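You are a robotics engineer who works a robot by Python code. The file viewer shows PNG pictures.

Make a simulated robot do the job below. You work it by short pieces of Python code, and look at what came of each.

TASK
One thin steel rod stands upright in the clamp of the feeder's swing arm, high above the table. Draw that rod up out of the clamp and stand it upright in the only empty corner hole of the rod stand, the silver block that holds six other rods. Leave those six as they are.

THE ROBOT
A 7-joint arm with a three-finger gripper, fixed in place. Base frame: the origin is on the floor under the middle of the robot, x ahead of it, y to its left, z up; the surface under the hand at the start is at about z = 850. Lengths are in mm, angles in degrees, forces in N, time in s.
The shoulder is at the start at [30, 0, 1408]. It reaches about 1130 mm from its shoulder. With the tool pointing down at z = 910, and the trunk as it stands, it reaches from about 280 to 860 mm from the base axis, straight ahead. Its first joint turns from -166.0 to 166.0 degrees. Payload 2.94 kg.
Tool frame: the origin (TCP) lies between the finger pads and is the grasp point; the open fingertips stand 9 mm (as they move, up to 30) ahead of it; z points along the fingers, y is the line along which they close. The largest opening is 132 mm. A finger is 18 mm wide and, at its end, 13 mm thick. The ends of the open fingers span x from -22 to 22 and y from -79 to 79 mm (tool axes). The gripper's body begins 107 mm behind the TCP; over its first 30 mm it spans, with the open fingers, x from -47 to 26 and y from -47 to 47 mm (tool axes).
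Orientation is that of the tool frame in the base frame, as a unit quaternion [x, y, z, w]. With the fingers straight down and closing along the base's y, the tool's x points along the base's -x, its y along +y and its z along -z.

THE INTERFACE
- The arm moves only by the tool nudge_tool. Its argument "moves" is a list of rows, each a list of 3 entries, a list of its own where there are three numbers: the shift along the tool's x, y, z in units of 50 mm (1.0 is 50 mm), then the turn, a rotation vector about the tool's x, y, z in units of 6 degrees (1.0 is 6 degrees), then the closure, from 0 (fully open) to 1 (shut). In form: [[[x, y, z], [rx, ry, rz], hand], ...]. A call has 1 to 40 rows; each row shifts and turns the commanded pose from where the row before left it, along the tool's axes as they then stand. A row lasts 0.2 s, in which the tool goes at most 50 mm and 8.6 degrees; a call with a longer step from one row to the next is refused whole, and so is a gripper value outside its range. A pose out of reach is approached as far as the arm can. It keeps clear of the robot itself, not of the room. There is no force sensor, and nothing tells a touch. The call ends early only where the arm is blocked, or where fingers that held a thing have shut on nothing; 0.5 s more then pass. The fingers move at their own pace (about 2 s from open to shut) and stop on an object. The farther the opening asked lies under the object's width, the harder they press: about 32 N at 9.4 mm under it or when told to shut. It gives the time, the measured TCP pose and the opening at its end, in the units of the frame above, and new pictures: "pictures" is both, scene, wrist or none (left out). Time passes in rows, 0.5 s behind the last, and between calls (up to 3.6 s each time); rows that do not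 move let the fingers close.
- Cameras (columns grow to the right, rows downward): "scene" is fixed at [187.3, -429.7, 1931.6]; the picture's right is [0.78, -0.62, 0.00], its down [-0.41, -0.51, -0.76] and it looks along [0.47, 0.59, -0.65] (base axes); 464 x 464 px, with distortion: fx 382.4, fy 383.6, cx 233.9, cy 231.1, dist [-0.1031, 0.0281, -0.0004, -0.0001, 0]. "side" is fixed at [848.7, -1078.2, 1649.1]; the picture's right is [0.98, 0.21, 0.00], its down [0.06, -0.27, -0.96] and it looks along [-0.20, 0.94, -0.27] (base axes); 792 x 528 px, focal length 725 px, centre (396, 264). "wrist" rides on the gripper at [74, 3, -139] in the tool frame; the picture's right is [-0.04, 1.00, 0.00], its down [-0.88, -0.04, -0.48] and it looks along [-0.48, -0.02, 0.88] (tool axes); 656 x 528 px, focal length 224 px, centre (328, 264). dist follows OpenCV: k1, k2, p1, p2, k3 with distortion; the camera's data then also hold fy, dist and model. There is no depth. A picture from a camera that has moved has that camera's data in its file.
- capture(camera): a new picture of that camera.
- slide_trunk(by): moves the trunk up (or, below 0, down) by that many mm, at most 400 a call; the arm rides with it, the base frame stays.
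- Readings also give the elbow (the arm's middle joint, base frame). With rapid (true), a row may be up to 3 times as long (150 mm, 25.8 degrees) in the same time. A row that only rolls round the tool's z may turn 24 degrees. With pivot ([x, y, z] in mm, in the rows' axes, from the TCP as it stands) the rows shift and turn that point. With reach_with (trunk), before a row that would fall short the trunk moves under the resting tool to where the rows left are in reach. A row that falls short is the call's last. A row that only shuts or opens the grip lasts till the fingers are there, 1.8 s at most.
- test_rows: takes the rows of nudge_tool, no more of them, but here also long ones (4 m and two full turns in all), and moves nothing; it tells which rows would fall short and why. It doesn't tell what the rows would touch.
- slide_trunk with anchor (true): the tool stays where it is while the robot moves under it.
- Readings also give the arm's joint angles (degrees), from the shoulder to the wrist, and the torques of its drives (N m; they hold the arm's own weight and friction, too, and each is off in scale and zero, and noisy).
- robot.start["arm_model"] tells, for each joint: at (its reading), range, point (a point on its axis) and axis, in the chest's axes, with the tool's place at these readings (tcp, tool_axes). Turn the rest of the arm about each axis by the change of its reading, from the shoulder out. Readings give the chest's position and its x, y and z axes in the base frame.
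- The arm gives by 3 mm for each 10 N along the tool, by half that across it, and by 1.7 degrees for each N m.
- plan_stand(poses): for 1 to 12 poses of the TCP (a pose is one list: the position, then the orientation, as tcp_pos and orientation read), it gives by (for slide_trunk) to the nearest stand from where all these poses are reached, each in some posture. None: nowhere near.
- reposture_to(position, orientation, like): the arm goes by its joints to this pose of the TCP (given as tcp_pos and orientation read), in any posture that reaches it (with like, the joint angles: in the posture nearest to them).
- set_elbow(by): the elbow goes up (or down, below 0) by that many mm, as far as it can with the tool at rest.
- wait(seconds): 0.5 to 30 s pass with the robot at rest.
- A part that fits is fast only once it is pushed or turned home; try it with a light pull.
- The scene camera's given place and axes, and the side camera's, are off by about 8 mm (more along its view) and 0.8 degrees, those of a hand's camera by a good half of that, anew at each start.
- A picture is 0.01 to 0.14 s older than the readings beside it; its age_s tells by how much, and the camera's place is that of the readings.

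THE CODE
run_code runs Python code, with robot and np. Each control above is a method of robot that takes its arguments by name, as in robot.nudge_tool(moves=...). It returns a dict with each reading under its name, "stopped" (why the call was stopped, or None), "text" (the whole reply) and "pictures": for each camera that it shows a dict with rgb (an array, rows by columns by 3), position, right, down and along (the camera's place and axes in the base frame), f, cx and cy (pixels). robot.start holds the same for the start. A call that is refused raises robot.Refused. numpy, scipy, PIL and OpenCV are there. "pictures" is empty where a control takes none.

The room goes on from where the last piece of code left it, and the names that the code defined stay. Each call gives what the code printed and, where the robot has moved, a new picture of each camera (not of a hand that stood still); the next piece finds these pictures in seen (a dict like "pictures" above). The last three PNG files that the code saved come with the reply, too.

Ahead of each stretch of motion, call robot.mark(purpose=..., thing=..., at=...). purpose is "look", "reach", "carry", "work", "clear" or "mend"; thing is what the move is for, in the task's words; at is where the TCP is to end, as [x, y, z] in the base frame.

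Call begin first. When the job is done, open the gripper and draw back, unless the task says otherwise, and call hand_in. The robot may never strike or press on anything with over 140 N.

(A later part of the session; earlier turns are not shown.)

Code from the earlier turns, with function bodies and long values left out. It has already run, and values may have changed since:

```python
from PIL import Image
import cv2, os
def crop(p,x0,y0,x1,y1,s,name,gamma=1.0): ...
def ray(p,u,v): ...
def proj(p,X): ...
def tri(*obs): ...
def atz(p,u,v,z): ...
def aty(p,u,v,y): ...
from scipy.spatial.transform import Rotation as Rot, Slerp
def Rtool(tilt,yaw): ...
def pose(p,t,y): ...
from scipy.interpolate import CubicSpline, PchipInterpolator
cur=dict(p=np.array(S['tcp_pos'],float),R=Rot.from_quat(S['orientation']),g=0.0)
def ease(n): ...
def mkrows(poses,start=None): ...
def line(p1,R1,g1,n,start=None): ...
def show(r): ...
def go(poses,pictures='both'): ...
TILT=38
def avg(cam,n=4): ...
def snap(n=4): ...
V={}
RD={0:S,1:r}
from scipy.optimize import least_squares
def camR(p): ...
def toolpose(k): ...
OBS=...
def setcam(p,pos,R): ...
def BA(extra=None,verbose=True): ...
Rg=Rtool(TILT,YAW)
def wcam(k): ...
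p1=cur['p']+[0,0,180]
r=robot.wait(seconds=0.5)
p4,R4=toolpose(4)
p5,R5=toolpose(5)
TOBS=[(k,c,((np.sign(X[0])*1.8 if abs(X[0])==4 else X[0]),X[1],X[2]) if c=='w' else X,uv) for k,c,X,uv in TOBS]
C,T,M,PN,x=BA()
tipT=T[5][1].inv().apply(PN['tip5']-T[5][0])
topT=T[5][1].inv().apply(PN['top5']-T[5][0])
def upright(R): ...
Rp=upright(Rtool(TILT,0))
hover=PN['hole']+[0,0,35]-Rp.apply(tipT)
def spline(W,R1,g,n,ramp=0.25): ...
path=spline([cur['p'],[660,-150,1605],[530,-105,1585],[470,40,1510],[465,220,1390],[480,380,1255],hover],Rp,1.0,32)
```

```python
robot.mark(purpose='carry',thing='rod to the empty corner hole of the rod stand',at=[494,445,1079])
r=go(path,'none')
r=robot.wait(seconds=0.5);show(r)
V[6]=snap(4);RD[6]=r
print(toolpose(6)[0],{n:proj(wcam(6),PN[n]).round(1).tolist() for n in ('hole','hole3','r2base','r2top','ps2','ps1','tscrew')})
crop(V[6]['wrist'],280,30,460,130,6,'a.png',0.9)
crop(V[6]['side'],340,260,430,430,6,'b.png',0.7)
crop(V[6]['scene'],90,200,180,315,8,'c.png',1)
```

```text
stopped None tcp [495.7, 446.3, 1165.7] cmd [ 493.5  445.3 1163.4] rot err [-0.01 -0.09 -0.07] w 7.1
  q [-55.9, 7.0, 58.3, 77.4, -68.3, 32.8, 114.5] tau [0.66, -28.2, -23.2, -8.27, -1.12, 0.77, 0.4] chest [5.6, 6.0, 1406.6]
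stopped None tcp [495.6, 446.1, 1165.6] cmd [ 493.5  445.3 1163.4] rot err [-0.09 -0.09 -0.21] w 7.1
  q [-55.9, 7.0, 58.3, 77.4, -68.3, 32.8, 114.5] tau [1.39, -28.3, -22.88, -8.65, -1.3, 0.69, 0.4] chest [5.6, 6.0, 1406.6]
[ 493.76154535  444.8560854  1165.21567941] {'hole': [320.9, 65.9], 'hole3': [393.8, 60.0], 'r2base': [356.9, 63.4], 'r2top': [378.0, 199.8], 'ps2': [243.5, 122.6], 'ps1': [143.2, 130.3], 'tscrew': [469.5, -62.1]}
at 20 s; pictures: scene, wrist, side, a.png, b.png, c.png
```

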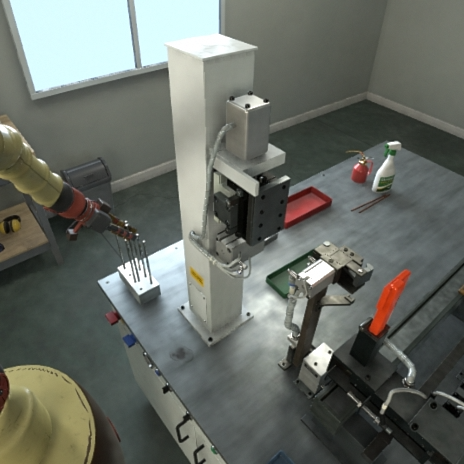

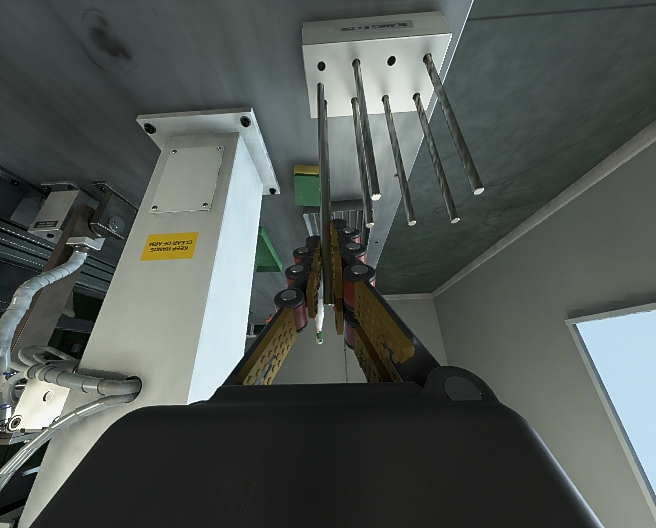

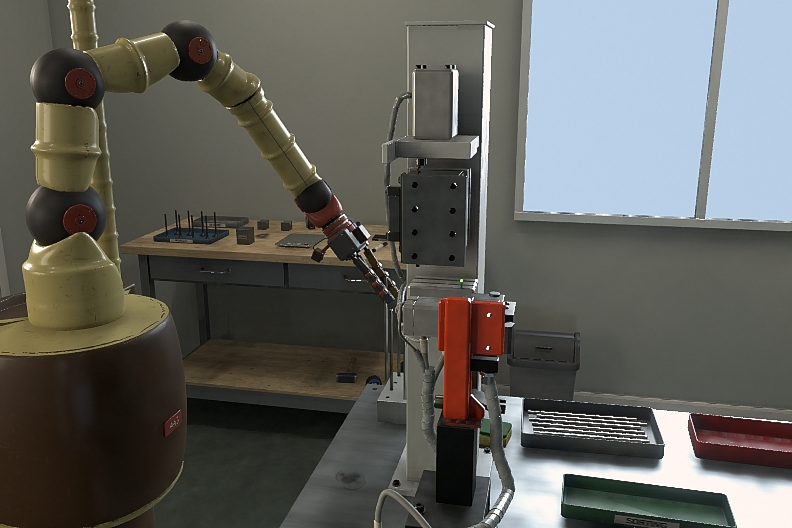

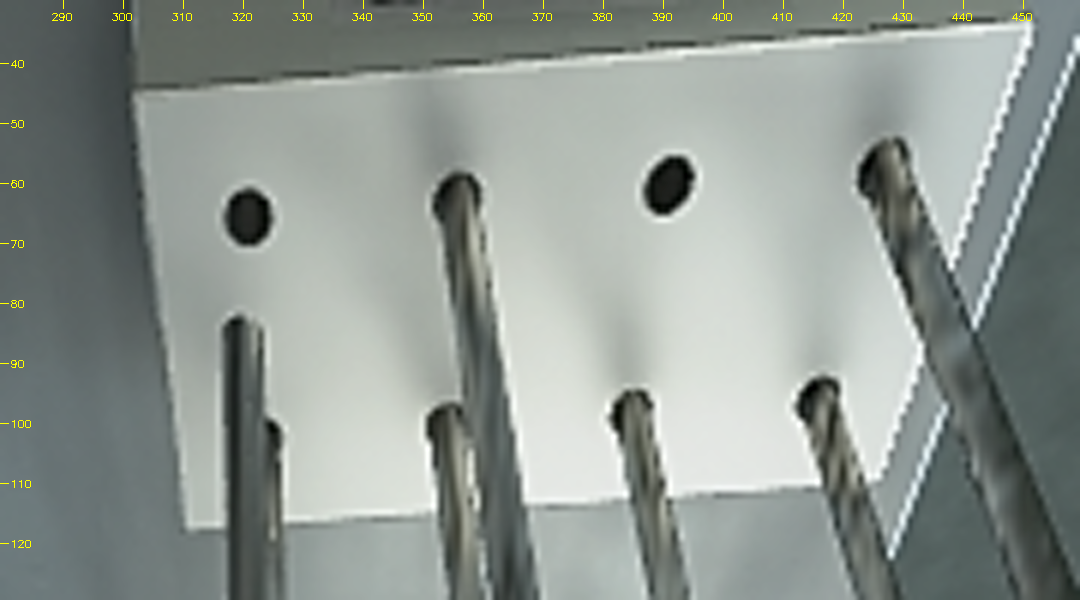

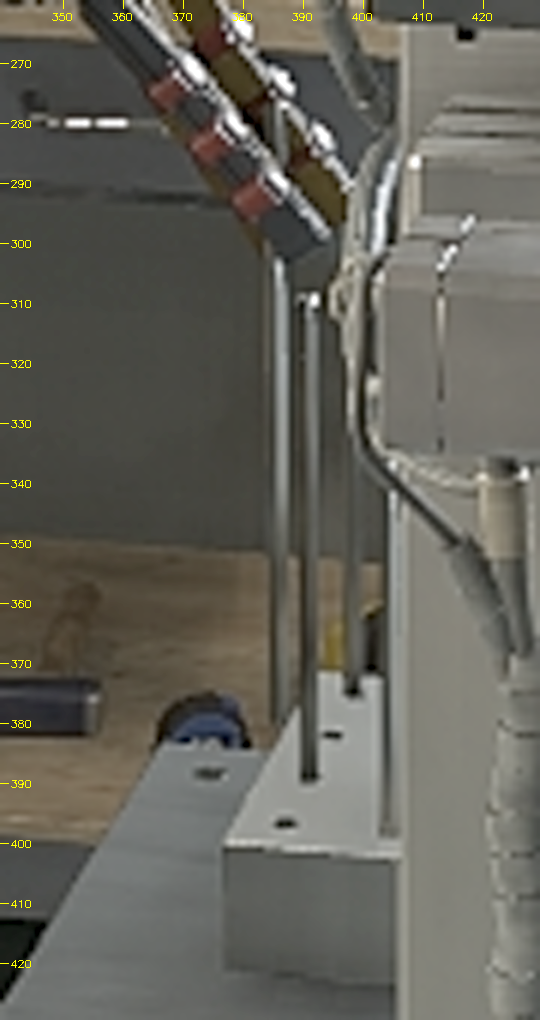

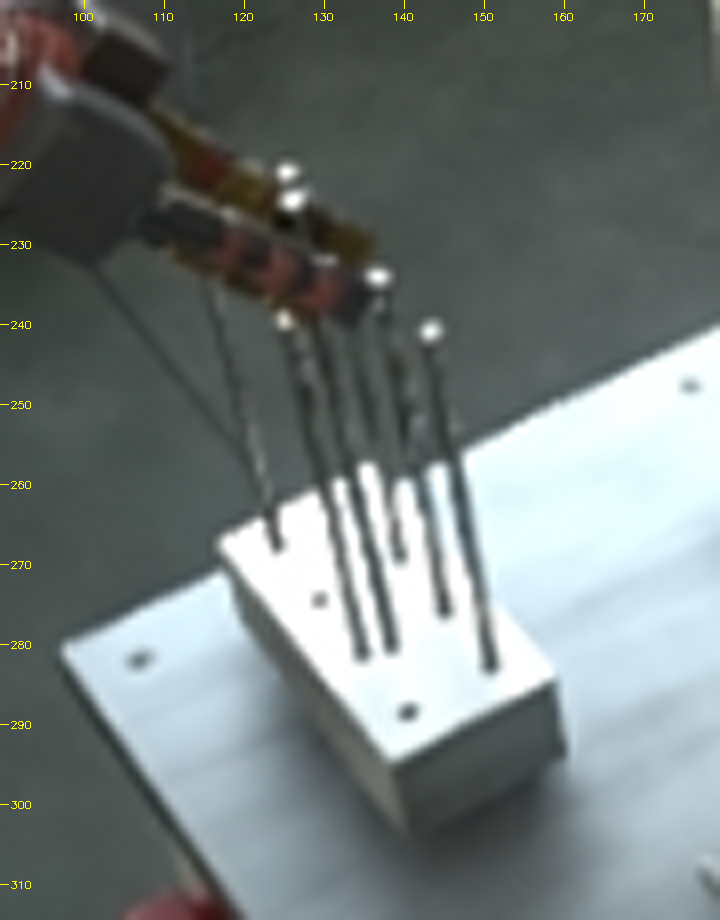

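```python
from scipy.ndimage import map_coordinates, gaussian_filter
def gray(p): return np.asarray(p['rgb'],float).mean(2)
def blob(p,u,v,r,dark=True):
    g=gray(p)
    for it in range(3):
        yy,xx=np.mgrid[int(v-r-2):int(v+r+4),int(u-r-2):int(u+r+4)];d=np.hypot(xx-u,yy-v);a=g[yy,xx]
        bg=np.median(a[(d>r)&(d<r+1.5)]);w=(bg-a) if dark else (a-bg);w=np.clip(w-0.15*w[d<=r].max(),0,None)*(d<=r)
        u,v=(w*xx).sum()/w.sum(),(w*yy).sum()/w.sum()
    return (round(float(u),2),round(float(v),2))
W6,S6,D6=V[6]['wrist'],V[6]['scene'],V[6]['side'];W0,S0,D0=V[0]['wrist'],V[0]['scene'],V[0]['side']
OBS['hole']={'sc':blob(S6,140.6,288.5,2.2),0:blob(W0,534.3,155.5,3),'sd':blob(D6,387,396.5,2.6),6:blob(W6,321,65.5,7)}
OBS['hole3']={'sc':blob(S6,129.5,274.5,1.8),0:(563.6,153.8),'sd':blob(D6,395,381.8,2),6:blob(W6,391,60,7)}
OBS['r2base'][6]=(355.7,62.8)
OBS['r2top'].update({'sc':blob(S0,125.5,239.2,2.2,False),0:blob(W0,626.7,159.5,3.5,False),6:blob(W6,375.5,197,6,False)})
OBS['r4top']={'sc':blob(S0,114,226,2.5,False),6:blob(W6,478.5,191,7,False)}
OBS['r6top']={'sc':blob(S0,137,234,2.2,False),0:blob(W0,616.5,179.4,3.5,False),6:blob(W6,369.5,224.5,5,False)}
OBS['r7top']={'sc':blob(S0,131.2,227,2.2,False),0:blob(W0,635.5,178.5,3.5,False),6:blob(W6,412,223,5,False)}
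OBS['r8top']={'sc':blob(S0,125.5,221,2.2,False),6:blob(W6,455,220.5,5,False)}
OBS['r5top']={'sc':blob(S0,143.4,240.8,2.2,False),0:blob(W0,597.4,180.2,3.5,False)}
OBS['c1']={'sc':(138.6,294.6),0:(530,148.6),'sd':(376.8,400.6),6:(301.9,44.7)}
OBS['c2']={'sc':(158.8,284),0:(520.5,177.7),6:(310.6,117.8)}
OBS['c3']={'sc':(116.8,267.3),0:(588.3,145.4),6:(451.5,33.3)}
OBS['ps1'][6]=blob(W6,150,128,8);OBS['ps2'][6]=blob(W6,245,121.5,7)
OBS['tip6']={6:(320.1,85.6),'sd':(386.3,379.6),'sc':(138.5,280.6)}
OBS['top6']={6:(328,304.5),'sc':blob(S6,126,224.4,1.8,False),'sd':(385.7,276)}
for n in OBS:
    if 6 in OBS[n]: print(n,OBS[n])
def extra(P):
    zs=np.array([P[n][2] for n in ('hole','hole3','r2base','c1','c2','c3')]);zt=np.array([P[n][2] for n in P if n[0]=='r' and n.endswith('top')])
    return np.r_[(zs-zs.mean())/0.2,(zt-zt.mean())/0.3,(np.linalg.norm(P['tip6']-P['top6'])-np.linalg.norm(P['tip5']-P['top5']))/0.2]
C,T,M,PN,x=BA(extra)
for k in (5,6): print(k,T[k][1].inv().apply(PN['tip%d'%k]-T[k][0]),T[k][1].inv().apply(PN['top%d'%k]-T[k][0]))
crop(W6,305,55,340,110,18,'a.png',1)
crop(D6,372,360,412,410,18,'b.png',0.7)
```

```text
hole {'sc': (140.56, 288.56), 0: (534.36, 155.67), 'sd': (387.12, 396.76), 6: (320.95, 65.78)}
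hole3 {'sc': (129.51, 274.53), 0: (563.6, 153.8), 'sd': (395.03, 382.05), 6: (390.99, 60.38)}
r2base {'sc': (134.9, 281.4), 0: (548.9, 155), 'sd': (391, 389), 6: (355.7, 62.8)}
r2top {'sc': (125.47, 239.28), 0: (626.8, 159.44), 'sd': (391, 309.5), 6: (375.62, 196.79)}
ps1 {'sc': (209.8, 338.8), 0: (426.7, 187.2), 6: (148.37, 128.92)}
ps2 {'sc': (182.2, 307.2), 0: (475.6, 185), 6: (244.79, 121.22)}
r4top {'sc': (114.18, 226.02), 6: (478.49, 190.9)}
r6top {'sc': (136.95, 234.1), 0: (616.35, 179.17), 6: (370.07, 224.61)}
r7top {'sc': (131.18, 227.22), 0: (635.11, 178.36), 6: (411.9, 222.52)}
r8top {'sc': (125.43, 221.04), 6: (455.29, 219.99)}
c1 {'sc': (138.6, 294.6), 0: (530, 148.6), 'sd': (376.8, 400.6), 6: (301.9, 44.7)}
c2 {'sc': (158.8, 284), 0: (520.5, 177.7), 6: (310.6, 117.8)}
c3 {'sc': (116.8, 267.3), 0: (588.3, 145.4), 6: (451.5, 33.3)}
tip6 {6: (320.1, 85.6), 'sd': (386.3, 379.6), 'sc': (138.5, 280.6)}
top6 {6: (328, 304.5), 'sc': (126.13, 224.42), 'sd': (385.7, 276)}
cost 76.78912117995807 cam [-0.65  2.48  1.25 -0.91 -0.9  -0.32  3.08  2.58  3.74  0.46  0.14  0.06
  2.12  2.65 -4.02  0.77 -0.2   0.31  2.11]
[[ 0.58  0.03 -0.9  -0.01 -0.01 -0.07]
 [ 0.15  0.25  0.26 -0.03 -0.01  0.03]
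 [-0.26 -0.18 -0.02  0.01  0.   -0.  ]
 [-0.11 -0.26  0.15 -0.01  0.01 -0.  ]
 [-0.32  0.12  0.27 -0.    0.02  0.01]]
hole [499.6 444.  904.5] {'sc': [0.2, 0.0], 0: [0.2, 0.0], 'sd': [0.1, 0.0], 6: [-0.1, -0.1]}
hole3 [499.5 528.  904.5] {'sc': [0.1, -0.0], 0: [-0.3, 0.4], 'sd': [-0.1, 0.0], 6: [0.1, -0.1]}
r2base [499.3 485.9 904.5] {'sc': [0.1, 0.0], 0: [0.0, -0.1], 'sd': [0.1, 0.3], 6: [0.1, -0.0]}
r2top [ 499.4  487.2 1106.4] {'sc': [0.0, -0.1], 0: [-0.0, 0.1], 'sd': [0.0, -0.1], 6: [-0.0, -0.1]}
tscrew [430.3 594.8 850.6] {'sc': [0.1, 0.1], 0: [0.1, 0.0], 'sd': [-0.0, 0.0]}
ps1 [583.9 150.2 869. ] {'sc': [0.2, 0.1], 0: [0.3, 0.2], 6: [-0.1, -0.1]}
ps2 [583.9 312.7 866.8] {'sc': [0.0, 0.2], 0: [0.1, -0.1], 6: [0.0, 0.1]}
top [ 798.7 -150.4 1450.9] {'sc': [-0.1, -0.1], 'sd': [-0.1, 0.3], 1: [0.2, 0.2], 3: [-0.1, 0.0]}
screw [ 769.1 -166.3 1335.7] {'sc': [0.2, -0.0], 0: [0.2, 0.0], 1: [0.1, 0.1], 3: [-0.1, -0.1]}
pin [ 777.3  -61.9 1335. ] {'sc': [0.1, -0.1], 0: [-0.1, -0.1], 1: [0.0, -0.1], 'sd': [0.1, -0.1]}
b1 [ 797.5 -120.9 1332.8] {'sc': [-0.2, -0.0], 0: [-0.2, -0.1], 1: [0.0, -0.0], 3: [0.0, 0.1]}
b2 [ 796.4 -103.1 1334. ] {'sc': [-0.0, 0.1], 0: [-0.0, -0.2], 1: [-0.1, 0.1], 3: [0.1, 0.0]}
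b3 [ 742.2 -105.  1333.1] {'sc': [-0.1, 0.1], 0: [0.1, 0.1], 1: [-0.0, 0.0]}
p4 [ 701.7   25.2 1361.7] {'sc': [-0.1, -0.3], 'sd': [0.3, -0.2], 1: [-0.1, -0.2]}
p3 [ 701.4   25.1 1400.5] {'sd': [0.1, -0.1], 1: [-0.0, -0.0]}
p2 [ 701.5   25.3 1437.3] {'sc': [0.3, -0.0], 'sd': [0.1, -0.2], 1: [0.0, -0.1]}
tip5 [ 800.1 -155.4 1382.8] {5: [-0.2, -0.0], 'sd': [0.3, -0.2], 'sc': [-0.4, 0.2]}
top5 [ 798.  -151.1 1631.3] {5: [0.0, 0.1], 'sd': [-0.0, 0.2]}
r4top [ 499.3  571.1 1106.4] {'sc': [-0.1, -0.2], 6: [-0.0, -0.0]}
r6top [ 540.9  487.5 1106.4] {'sc': [-0.0, -0.2], 0: [0.0, 0.1], 6: [-0.0, -0.1]}
r7top [ 541.2  529.1 1106.4] {'sc': [-0.1, 0.1], 0: [0.0, 0.1], 6: [-0.0, 0.0]}
r8top [ 540.8  571.4 1106.4] {'sc': [-0.2, -0.0], 6: [-0.0, 0.1]}
r5top [ 541.   445.3 1106.4] {'sc': [-0.2, -0.1], 0: [-0.1, 0.0]}
c1 [479.  424.1 904.4] {'sc': [-0.3, 0.3], 0: [0.3, -0.2], 'sd': [-0.1, -0.9], 6: [-0.2, 0.3]}
c2 [561.1 424.1 904.5] {'sc': [0.0, -0.1], 0: [-0.1, -0.1], 6: [0.0, -0.0]}
c3 [479.3 589.7 904.5] {'sc': [0.2, -0.2], 0: [-0.3, 0.1], 6: [0.1, -0.1]}
tip6 [497.6 442.8 948.4] {6: [0.0, -0.0], 'sd': [-0.1, 0.1], 'sc': [0.1, 0.0]}
top6 [ 496.5  445.2 1196.9] {6: [0.1, 0.2], 'sc': [-0.0, 0.1], 'sd': [-0.2, 0.9]}
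5 [129.46213414  -3.05601    174.11285534] [-20.95288084   0.33231019 -23.63825104]
6 [129.22032541  -3.19832939 174.42141667] [-21.57136289   0.34065394 -23.02648676]
at 20 s; pictures: a.png, b.png
```

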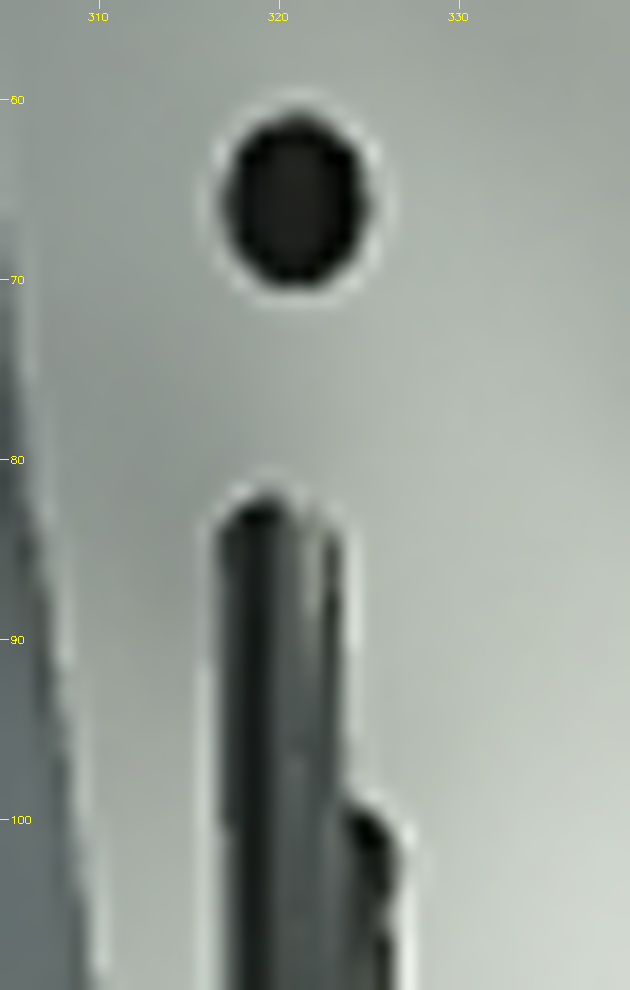

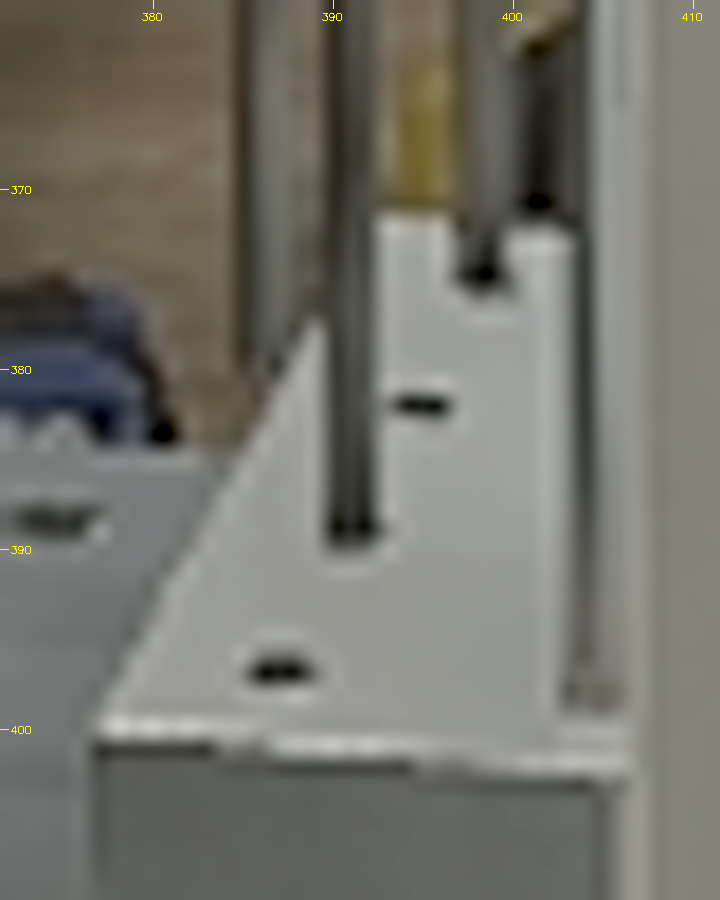

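```python
def tipmove(k,tip,goal,dR=None):
    dR=dR if dR is not None else Rot.identity()
    arm=tip-T[k][0]
    return cur['p']+(goal-tip)-(dR.apply(arm)-arm),dR*cur['R']
a=PN['top6']-PN['tip6'];a/=np.linalg.norm(a);up=np.array([0,0.004,1]);dR=Rot.from_rotvec(np.cross(a,up))
p1,R1=tipmove(6,PN['tip6'],PN['hole']+[0,0,5],dR)
robot.mark(purpose='carry',thing='rod into the empty corner hole of the rod stand',at=[498,446,1075])
r=go(line(p1,R1,1.0,6),'none')
r=robot.wait(seconds=0.5);show(r)
V[7]=snap(6);RD[7]=r
p6,R6=toolpose(6);p7,R7=toolpose(7)
tp7=p7+R7.apply(R6.inv().apply(PN['tip6']-p6));print('tip pred',tp7.round(2),'hole',PN['hole'].round(2))
print(proj(wcam(7),PN['hole3']),blob(V[7]['wrist'],*proj(wcam(7),PN['hole3']),7))
crop(V[7]['wrist'],300,60,345,105,18,'a.png',1)
crop(V[7]['side'],372,365,412,410,18,'b.png',0.7)
crop(V[7]['scene'],120,265,160,300,18,'c.png',1)
```

```text
stopped None tcp [497.8, 444.0, 1126.0] cmd [ 496.4  445.4 1124.5] rot err [ 0.21 -0.12 -0.25] w 7.1
  q [-55.4, 9.2, 62.5, 73.8, -72.8, 31.2, 119.7] tau [0.79, -29.24, -23.4, -8.08, -1.03, 0.81, 0.26] chest [5.8, 5.9, 1406.6]
stopped None tcp [498.0, 444.4, 1126.2] cmd [ 496.4  445.4 1124.5] rot err [ 0.17 -0.12 -0.14] w 7.1
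  q [-55.4, 9.2, 62.4, 73.8, -72.7, 31.2, 119.6] tau [0.95, -29.23, -22.63, -7.91, -1.15, 0.86, 0.39] chest [5.8, 6.0, 1406.6]
tip pred [500.2  444.17 909.94] hole [499.55 444.04 904.51]
[395.20560904  75.69126693] (396.34, 77.27)
at 22 s; pictures: scene, wrist, side, a.png, b.png, c.png
```

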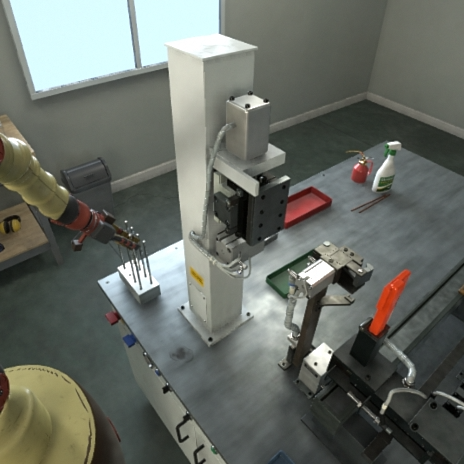

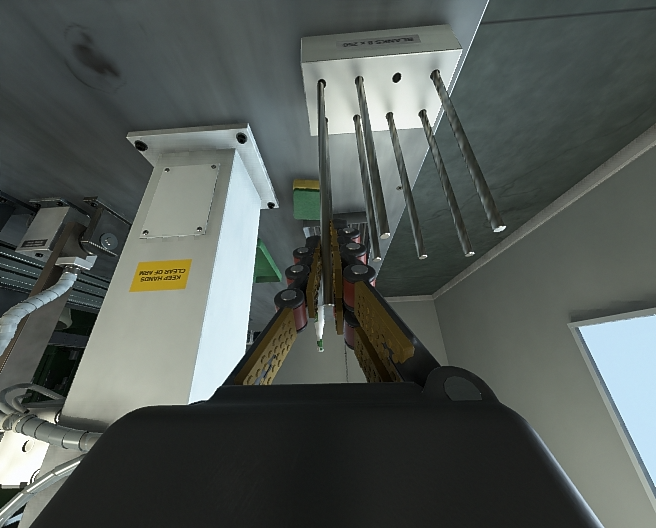

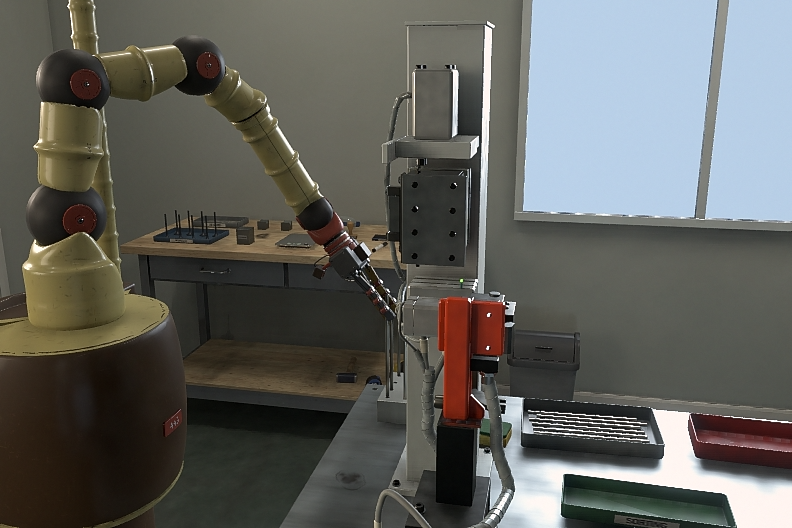

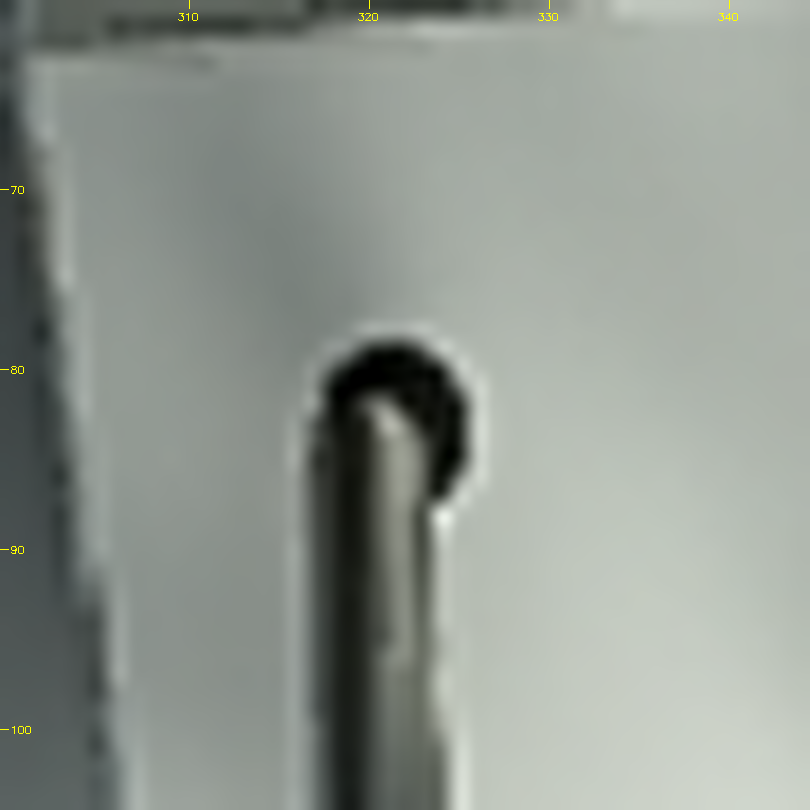

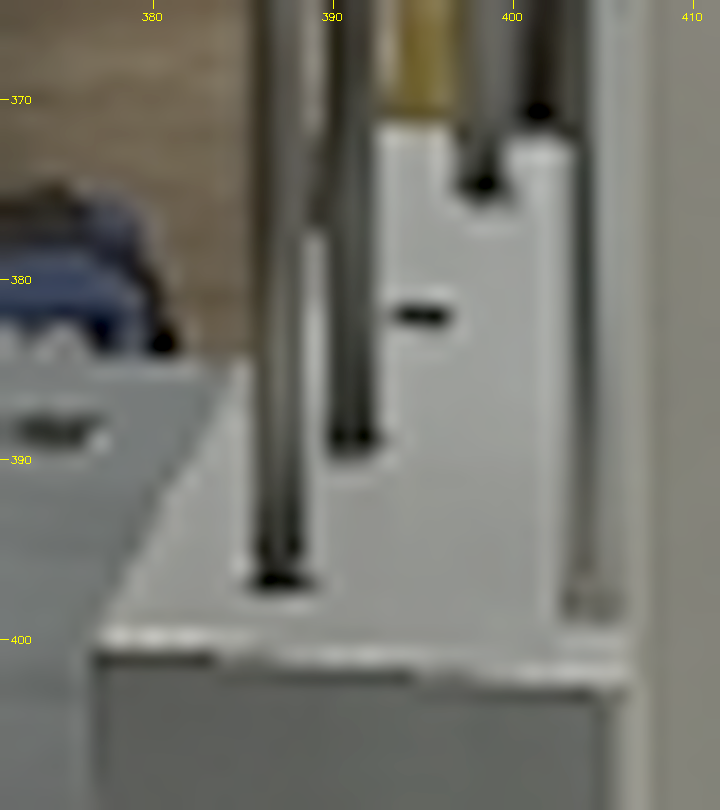

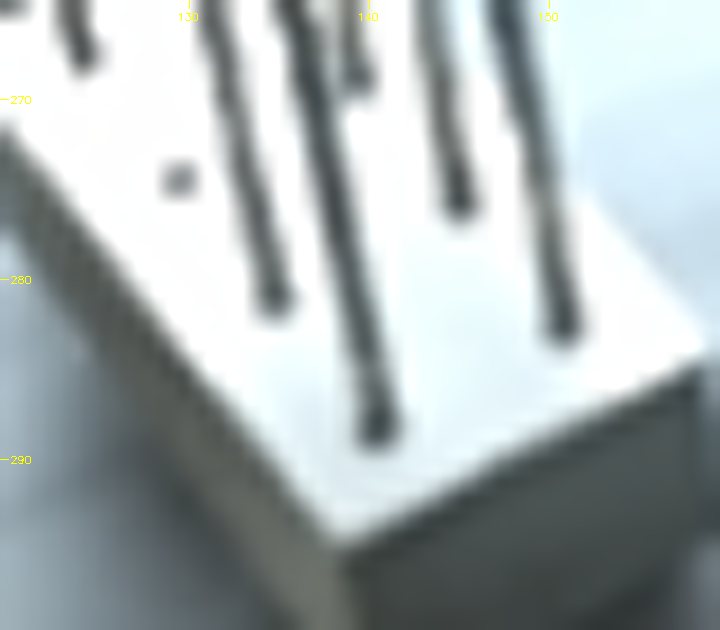

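```python
def holefit(p,cam,X,rad=4.7):
    g=gray(p);c0=proj(cam,X);th=np.radians(np.arange(95,266,8))
    E=proj(cam,X+rad*np.c_[np.cos(th),np.sin(th),0*th])-c0
    c=np.array(c0)+(np.array(blob(p,*proj(cam,PN['hole3']),7))-proj(cam,PN['hole3']));pts=[]
    for e in E:
        s=np.linspace(.6,1.7,111);a=map_coordinates(g,[c[1]+s*e[1],c[0]+s*e[0]],order=1)
        mid=(a.min()+a[-1])/2;i=np.where(a<mid)[0].max();pts.append(c+s[min(i,110)]*e)
    pts=np.array(pts);n=E/np.linalg.norm(E,axis=1)[:,None]
    s=least_squares(lambda q:((pts-q-E)*n).sum(1),c,loss='soft_l1',f_scale=.15)
    return s.x.round(2),c.round(2)
print(holefit(V[6]['wrist'],wcam(6),PN['hole']),OBS['hole'][6]);h7,_=holefit(V[7]['wrist'],wcam(7),PN['hole']);print(h7,_)
W7=V[7]['wrist']
OBS['hole'][7]=tuple(h7)
for n,rr,dk in [('hole3',7,True),('r2top',6,False),('r4top',8,False),('r7top',6,False),('r8top',6,False),('ps2',7,True)]:
    OBS[n][7]=blob(W7,*(proj(wcam(7),PN[n])+[1,1]),rr,dk)
OBS['tip6'][6]=(320.05,85.4)
OBS['tip7']={7:(320.05,85.4),'sd':(387.0,395.0)}
ex0=extra
C,T,M,PN,x=BA(extra,False)
print(x[19:19+36].reshape(-1,6).round(2))
for k in (6,7): print(T[k][1].inv().apply(PN['tip%d'%k]-T[k][0]))
d=PN['hole']-PN['tip7'];print('hole-tip',d, {n:(proj(C[7],PN[n])-OBS[n][7]).round(2).tolist() for n in OBS if 7 in OBS[n]})
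if abs(d[0])<1 and 0.7<d[1]<2:
    r=go(line(cur['p']+[d[0],d[1],-1.5],cur['R'],1.0,2),'none')
    V[8]=snap(6);RD[8]=r
    print(holefit(V[8]['wrist'],wcam(8),PN['hole']))
    crop(V[8]['wrist'],300,60,345,105,18,'a.png',1)
    crop(V[8]['side'],372,365,412,410,18,'b.png',0.7)
```

```text
(array([321.02,  65.95]), array([320.64,  65.85])) (320.95, 65.78)
[321.39  83.51] [321.08  83.45]
[[ 0.57  0.09 -0.95 -0.01 -0.01 -0.07]
 [ 0.18  0.23  0.29 -0.03 -0.01  0.03]
 [-0.22 -0.13  0.01  0.01  0.   -0.  ]
 [-0.14 -0.28  0.15 -0.01  0.01 -0.  ]
 [ 0.14  0.85  0.68  0.01  0.01 -0.01]
 [-0.53 -0.7  -0.36 -0.    0.01  0.02]]
[129.30616582  -2.96970943 174.37675661]
[129.15813778  -2.97582933 173.57112495]
hole-tip [ 0.63903822  1.54332707 -4.99185577] {'hole': [-0.01, -0.14], 'hole3': [0.07, -0.06], 'r2top': [-0.55, 0.09], 'ps2': [0.01, 0.06], 'r4top': [0.03, -0.24], 'r7top': [-0.02, 0.04], 'r8top': [0.17, 0.03], 'tip7': [0.02, 0.04]}
stopped None tcp [498.6, 446.7, 1125.1] cmd [ 497.1  446.9 1123. ] rot err [ 0.17 -0.12 -0.14] w 7.1
  q [-55.5, 9.6, 62.4, 73.5, -72.6, 31.2, 119.6] tau [0.42, -29.62, -22.61, -8.34, -1.25, 0.97, 0.37] chest [5.9, 6.0, 1406.6]
(array([319.51,  83.47]), array([319.79,  83.25]))
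at 23 s; pictures: scene, wrist, side, a.png, b.png
```

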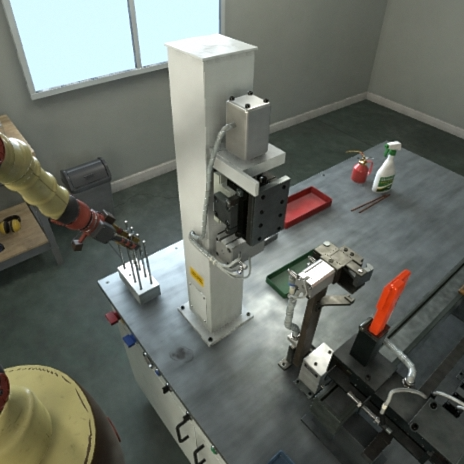

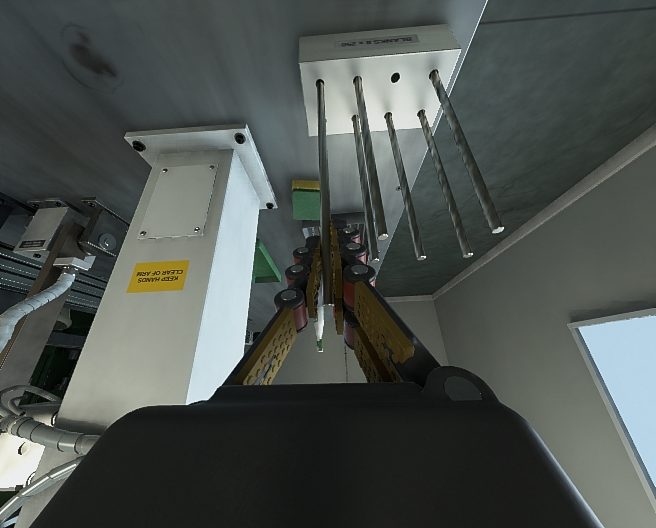

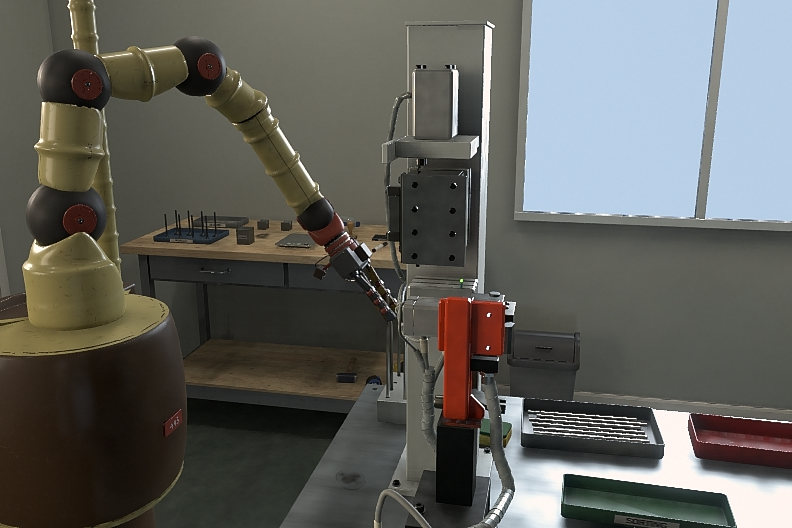

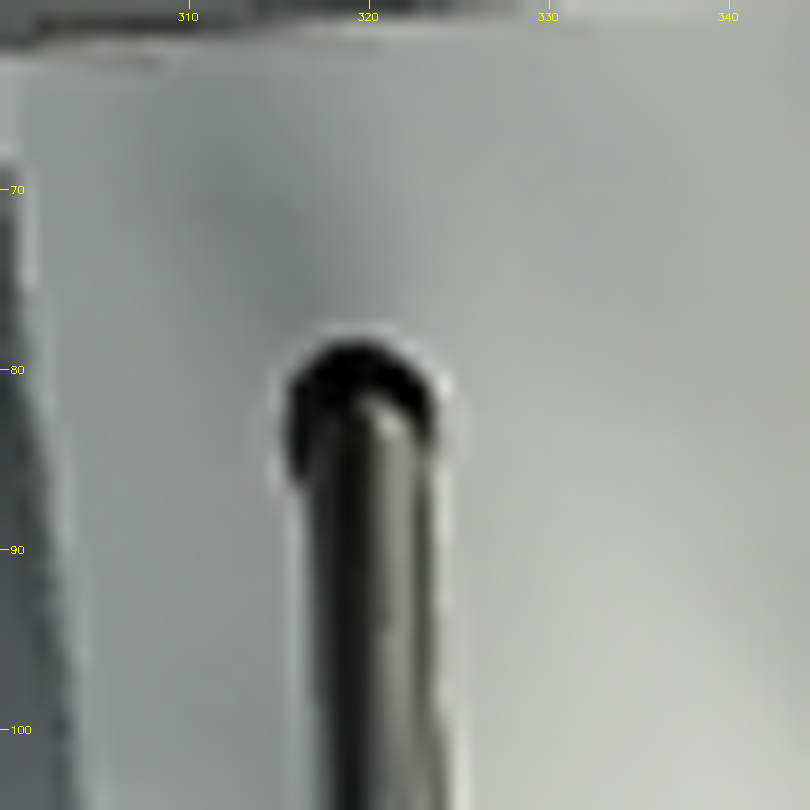

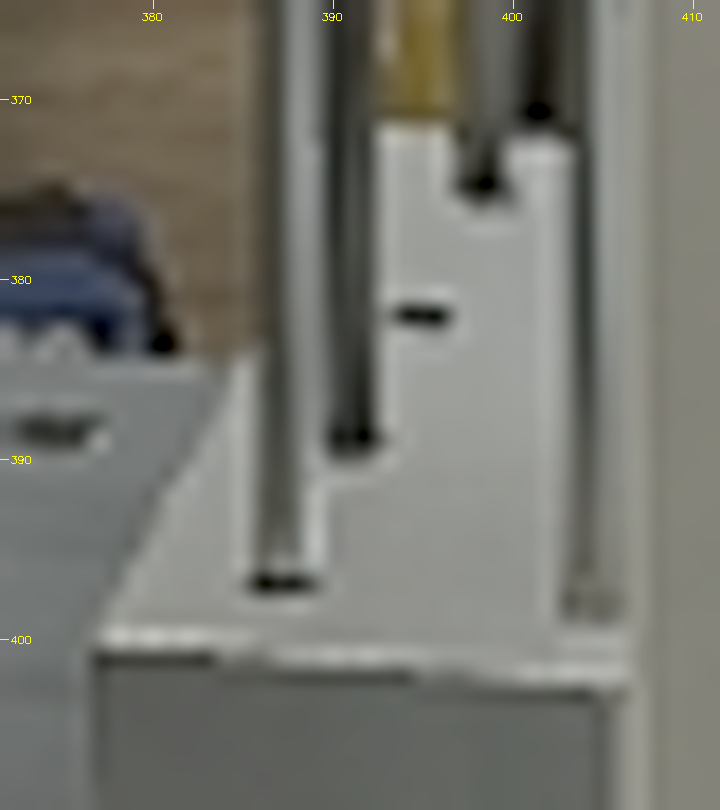

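```python
p0=cur['p'].copy();R0=cur['R']
r=go([(p0+[-0.15,-0.35,-z],R0,1.0) for z in (1,2.5,4,6,8,9.5)],'none')
V[9]=snap(5);RD[9]=r
print(holefit(V[9]['wrist'],wcam(9),PN['hole']))
crop(V[9]['wrist'],300,60,345,105,18,'a.png',1)
crop(V[9]['side'],372,365,412,410,18,'b.png',0.7)
Image.fromarray(cv2.resize(np.hstack([V[k]['wrist']['rgb'][200:320,295:365] for k in (8,9)]).astype(np.uint8),None,fx=7,fy=7,interpolation=cv2.INTER_CUBIC)).save('c.png')
```

```text
stopped None tcp [498.3, 447.1, 1115.8] cmd [ 496.9  446.6 1113.5] rot err [ 0.03 -0.23 -0.43] w 7.1
  q [-55.5, 10.4, 63.1, 72.5, -73.4, 31.1, 120.5] tau [0.29, -28.89, -22.95, -7.75, -1.12, 0.96, 0.43] chest [5.7, 6.0, 1406.5]
(array([319.29,  88.1 ]), array([319.24,  88.02]))
at 25 s; pictures: scene, wrist, side, a.png, b.png, c.png
```

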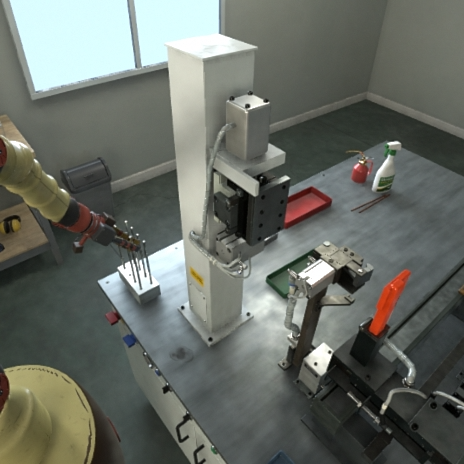

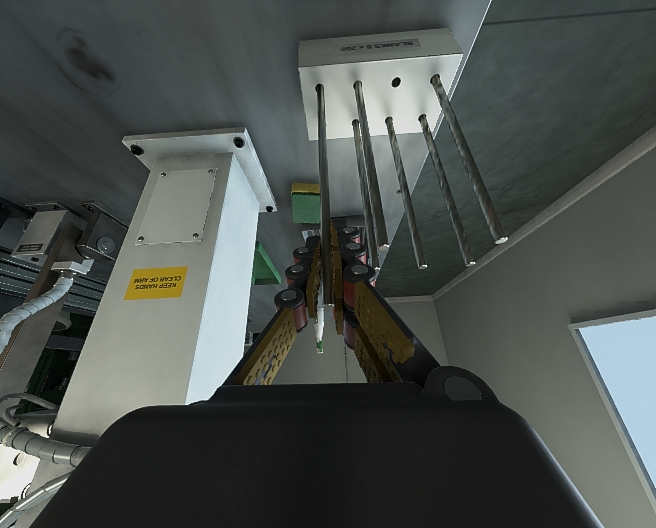

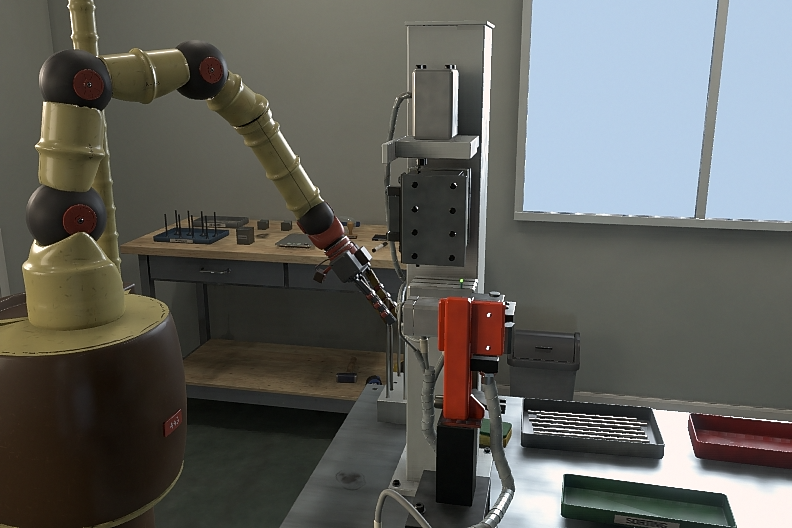

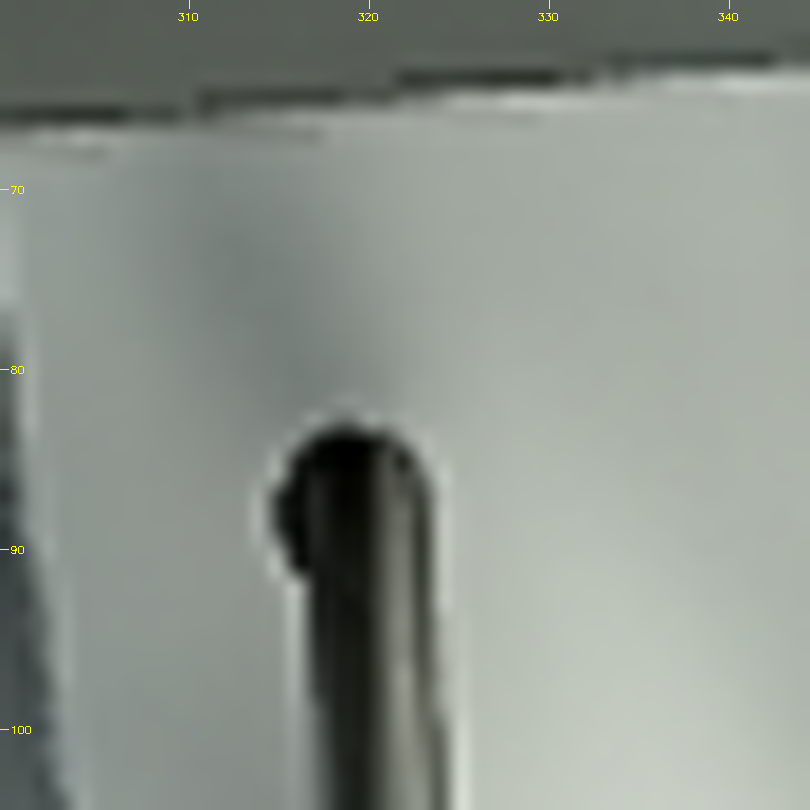

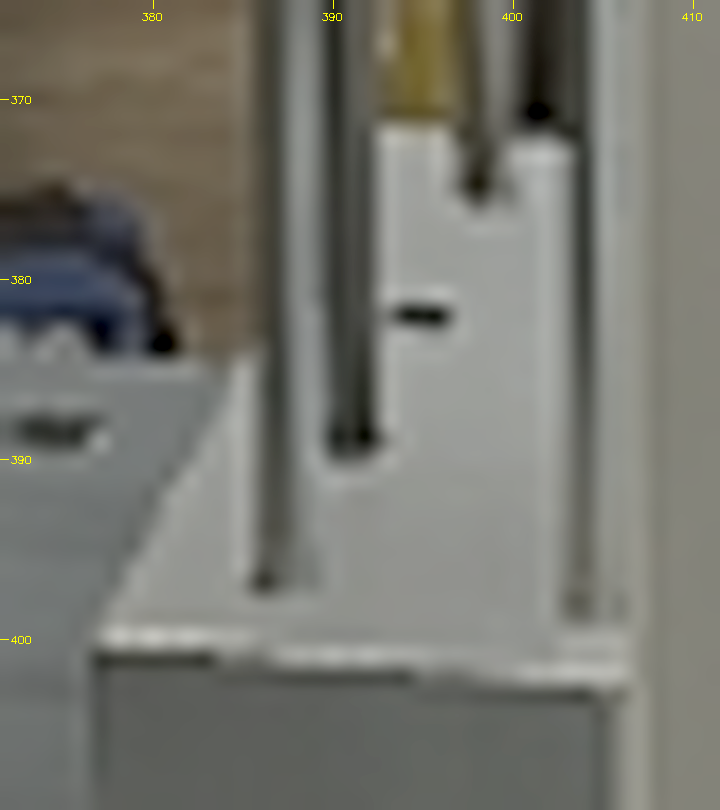

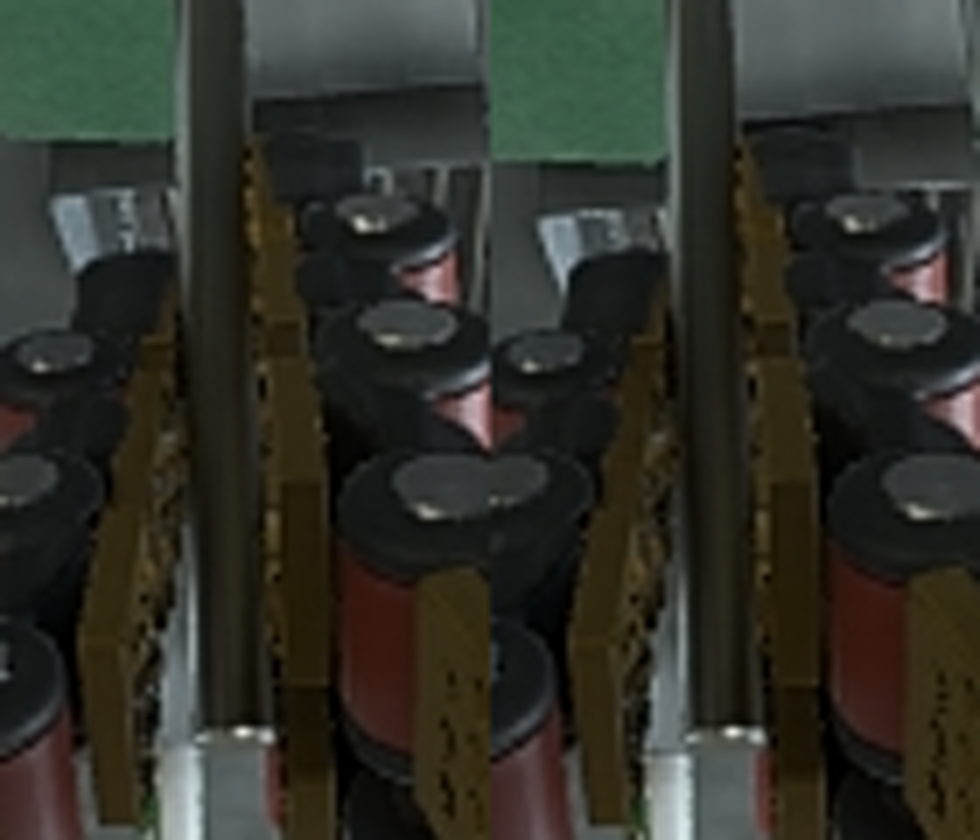

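```python
print('finger corner',T[7][0]+T[7][1].apply([-22,4,31]),'neighbour',PN['r5top'])
r=go(line(cur['p']+[0,-0.8,-40.5],cur['R'],1.0,11),'none')
V[10]=snap(5);RD[10]=r
print(holefit(V[10]['wrist'],wcam(10),PN['hole']))
crop(V[10]['wrist'],270,80,450,330,4,'a.png',0.7)
crop(V[10]['side'],350,280,420,410,7,'b.png',0.7)
Image.fromarray(cv2.resize(np.hstack([V[k]['wrist']['rgb'][200:320,295:365] for k in (9,10)]).astype(np.uint8),None,fx=7,fy=7,interpolation=cv2.INTER_CUBIC)).save('c.png')
```

```text
finger corner [ 533.59379963  447.17380863 1115.09472624] neighbour [ 541.49704787  446.09541281 1106.92811245]
stopped None tcp [498.5, 445.6, 1075.7] cmd [ 496.9  445.8 1073. ] rot err [ 0.03 -0.23 -0.43] w 7.1
  q [-55.5, 13.4, 67.0, 68.0, -77.4, 30.4, 125.1] tau [0.97, -30.39, -22.35, -7.75, -1.12, 0.94, 0.38] chest [5.8, 6.2, 1406.6]
(array([321.33, 111.43]), array([321.39, 111.51]))
at 27 s; pictures: scene, wrist, side, a.png, b.png, c.png
```

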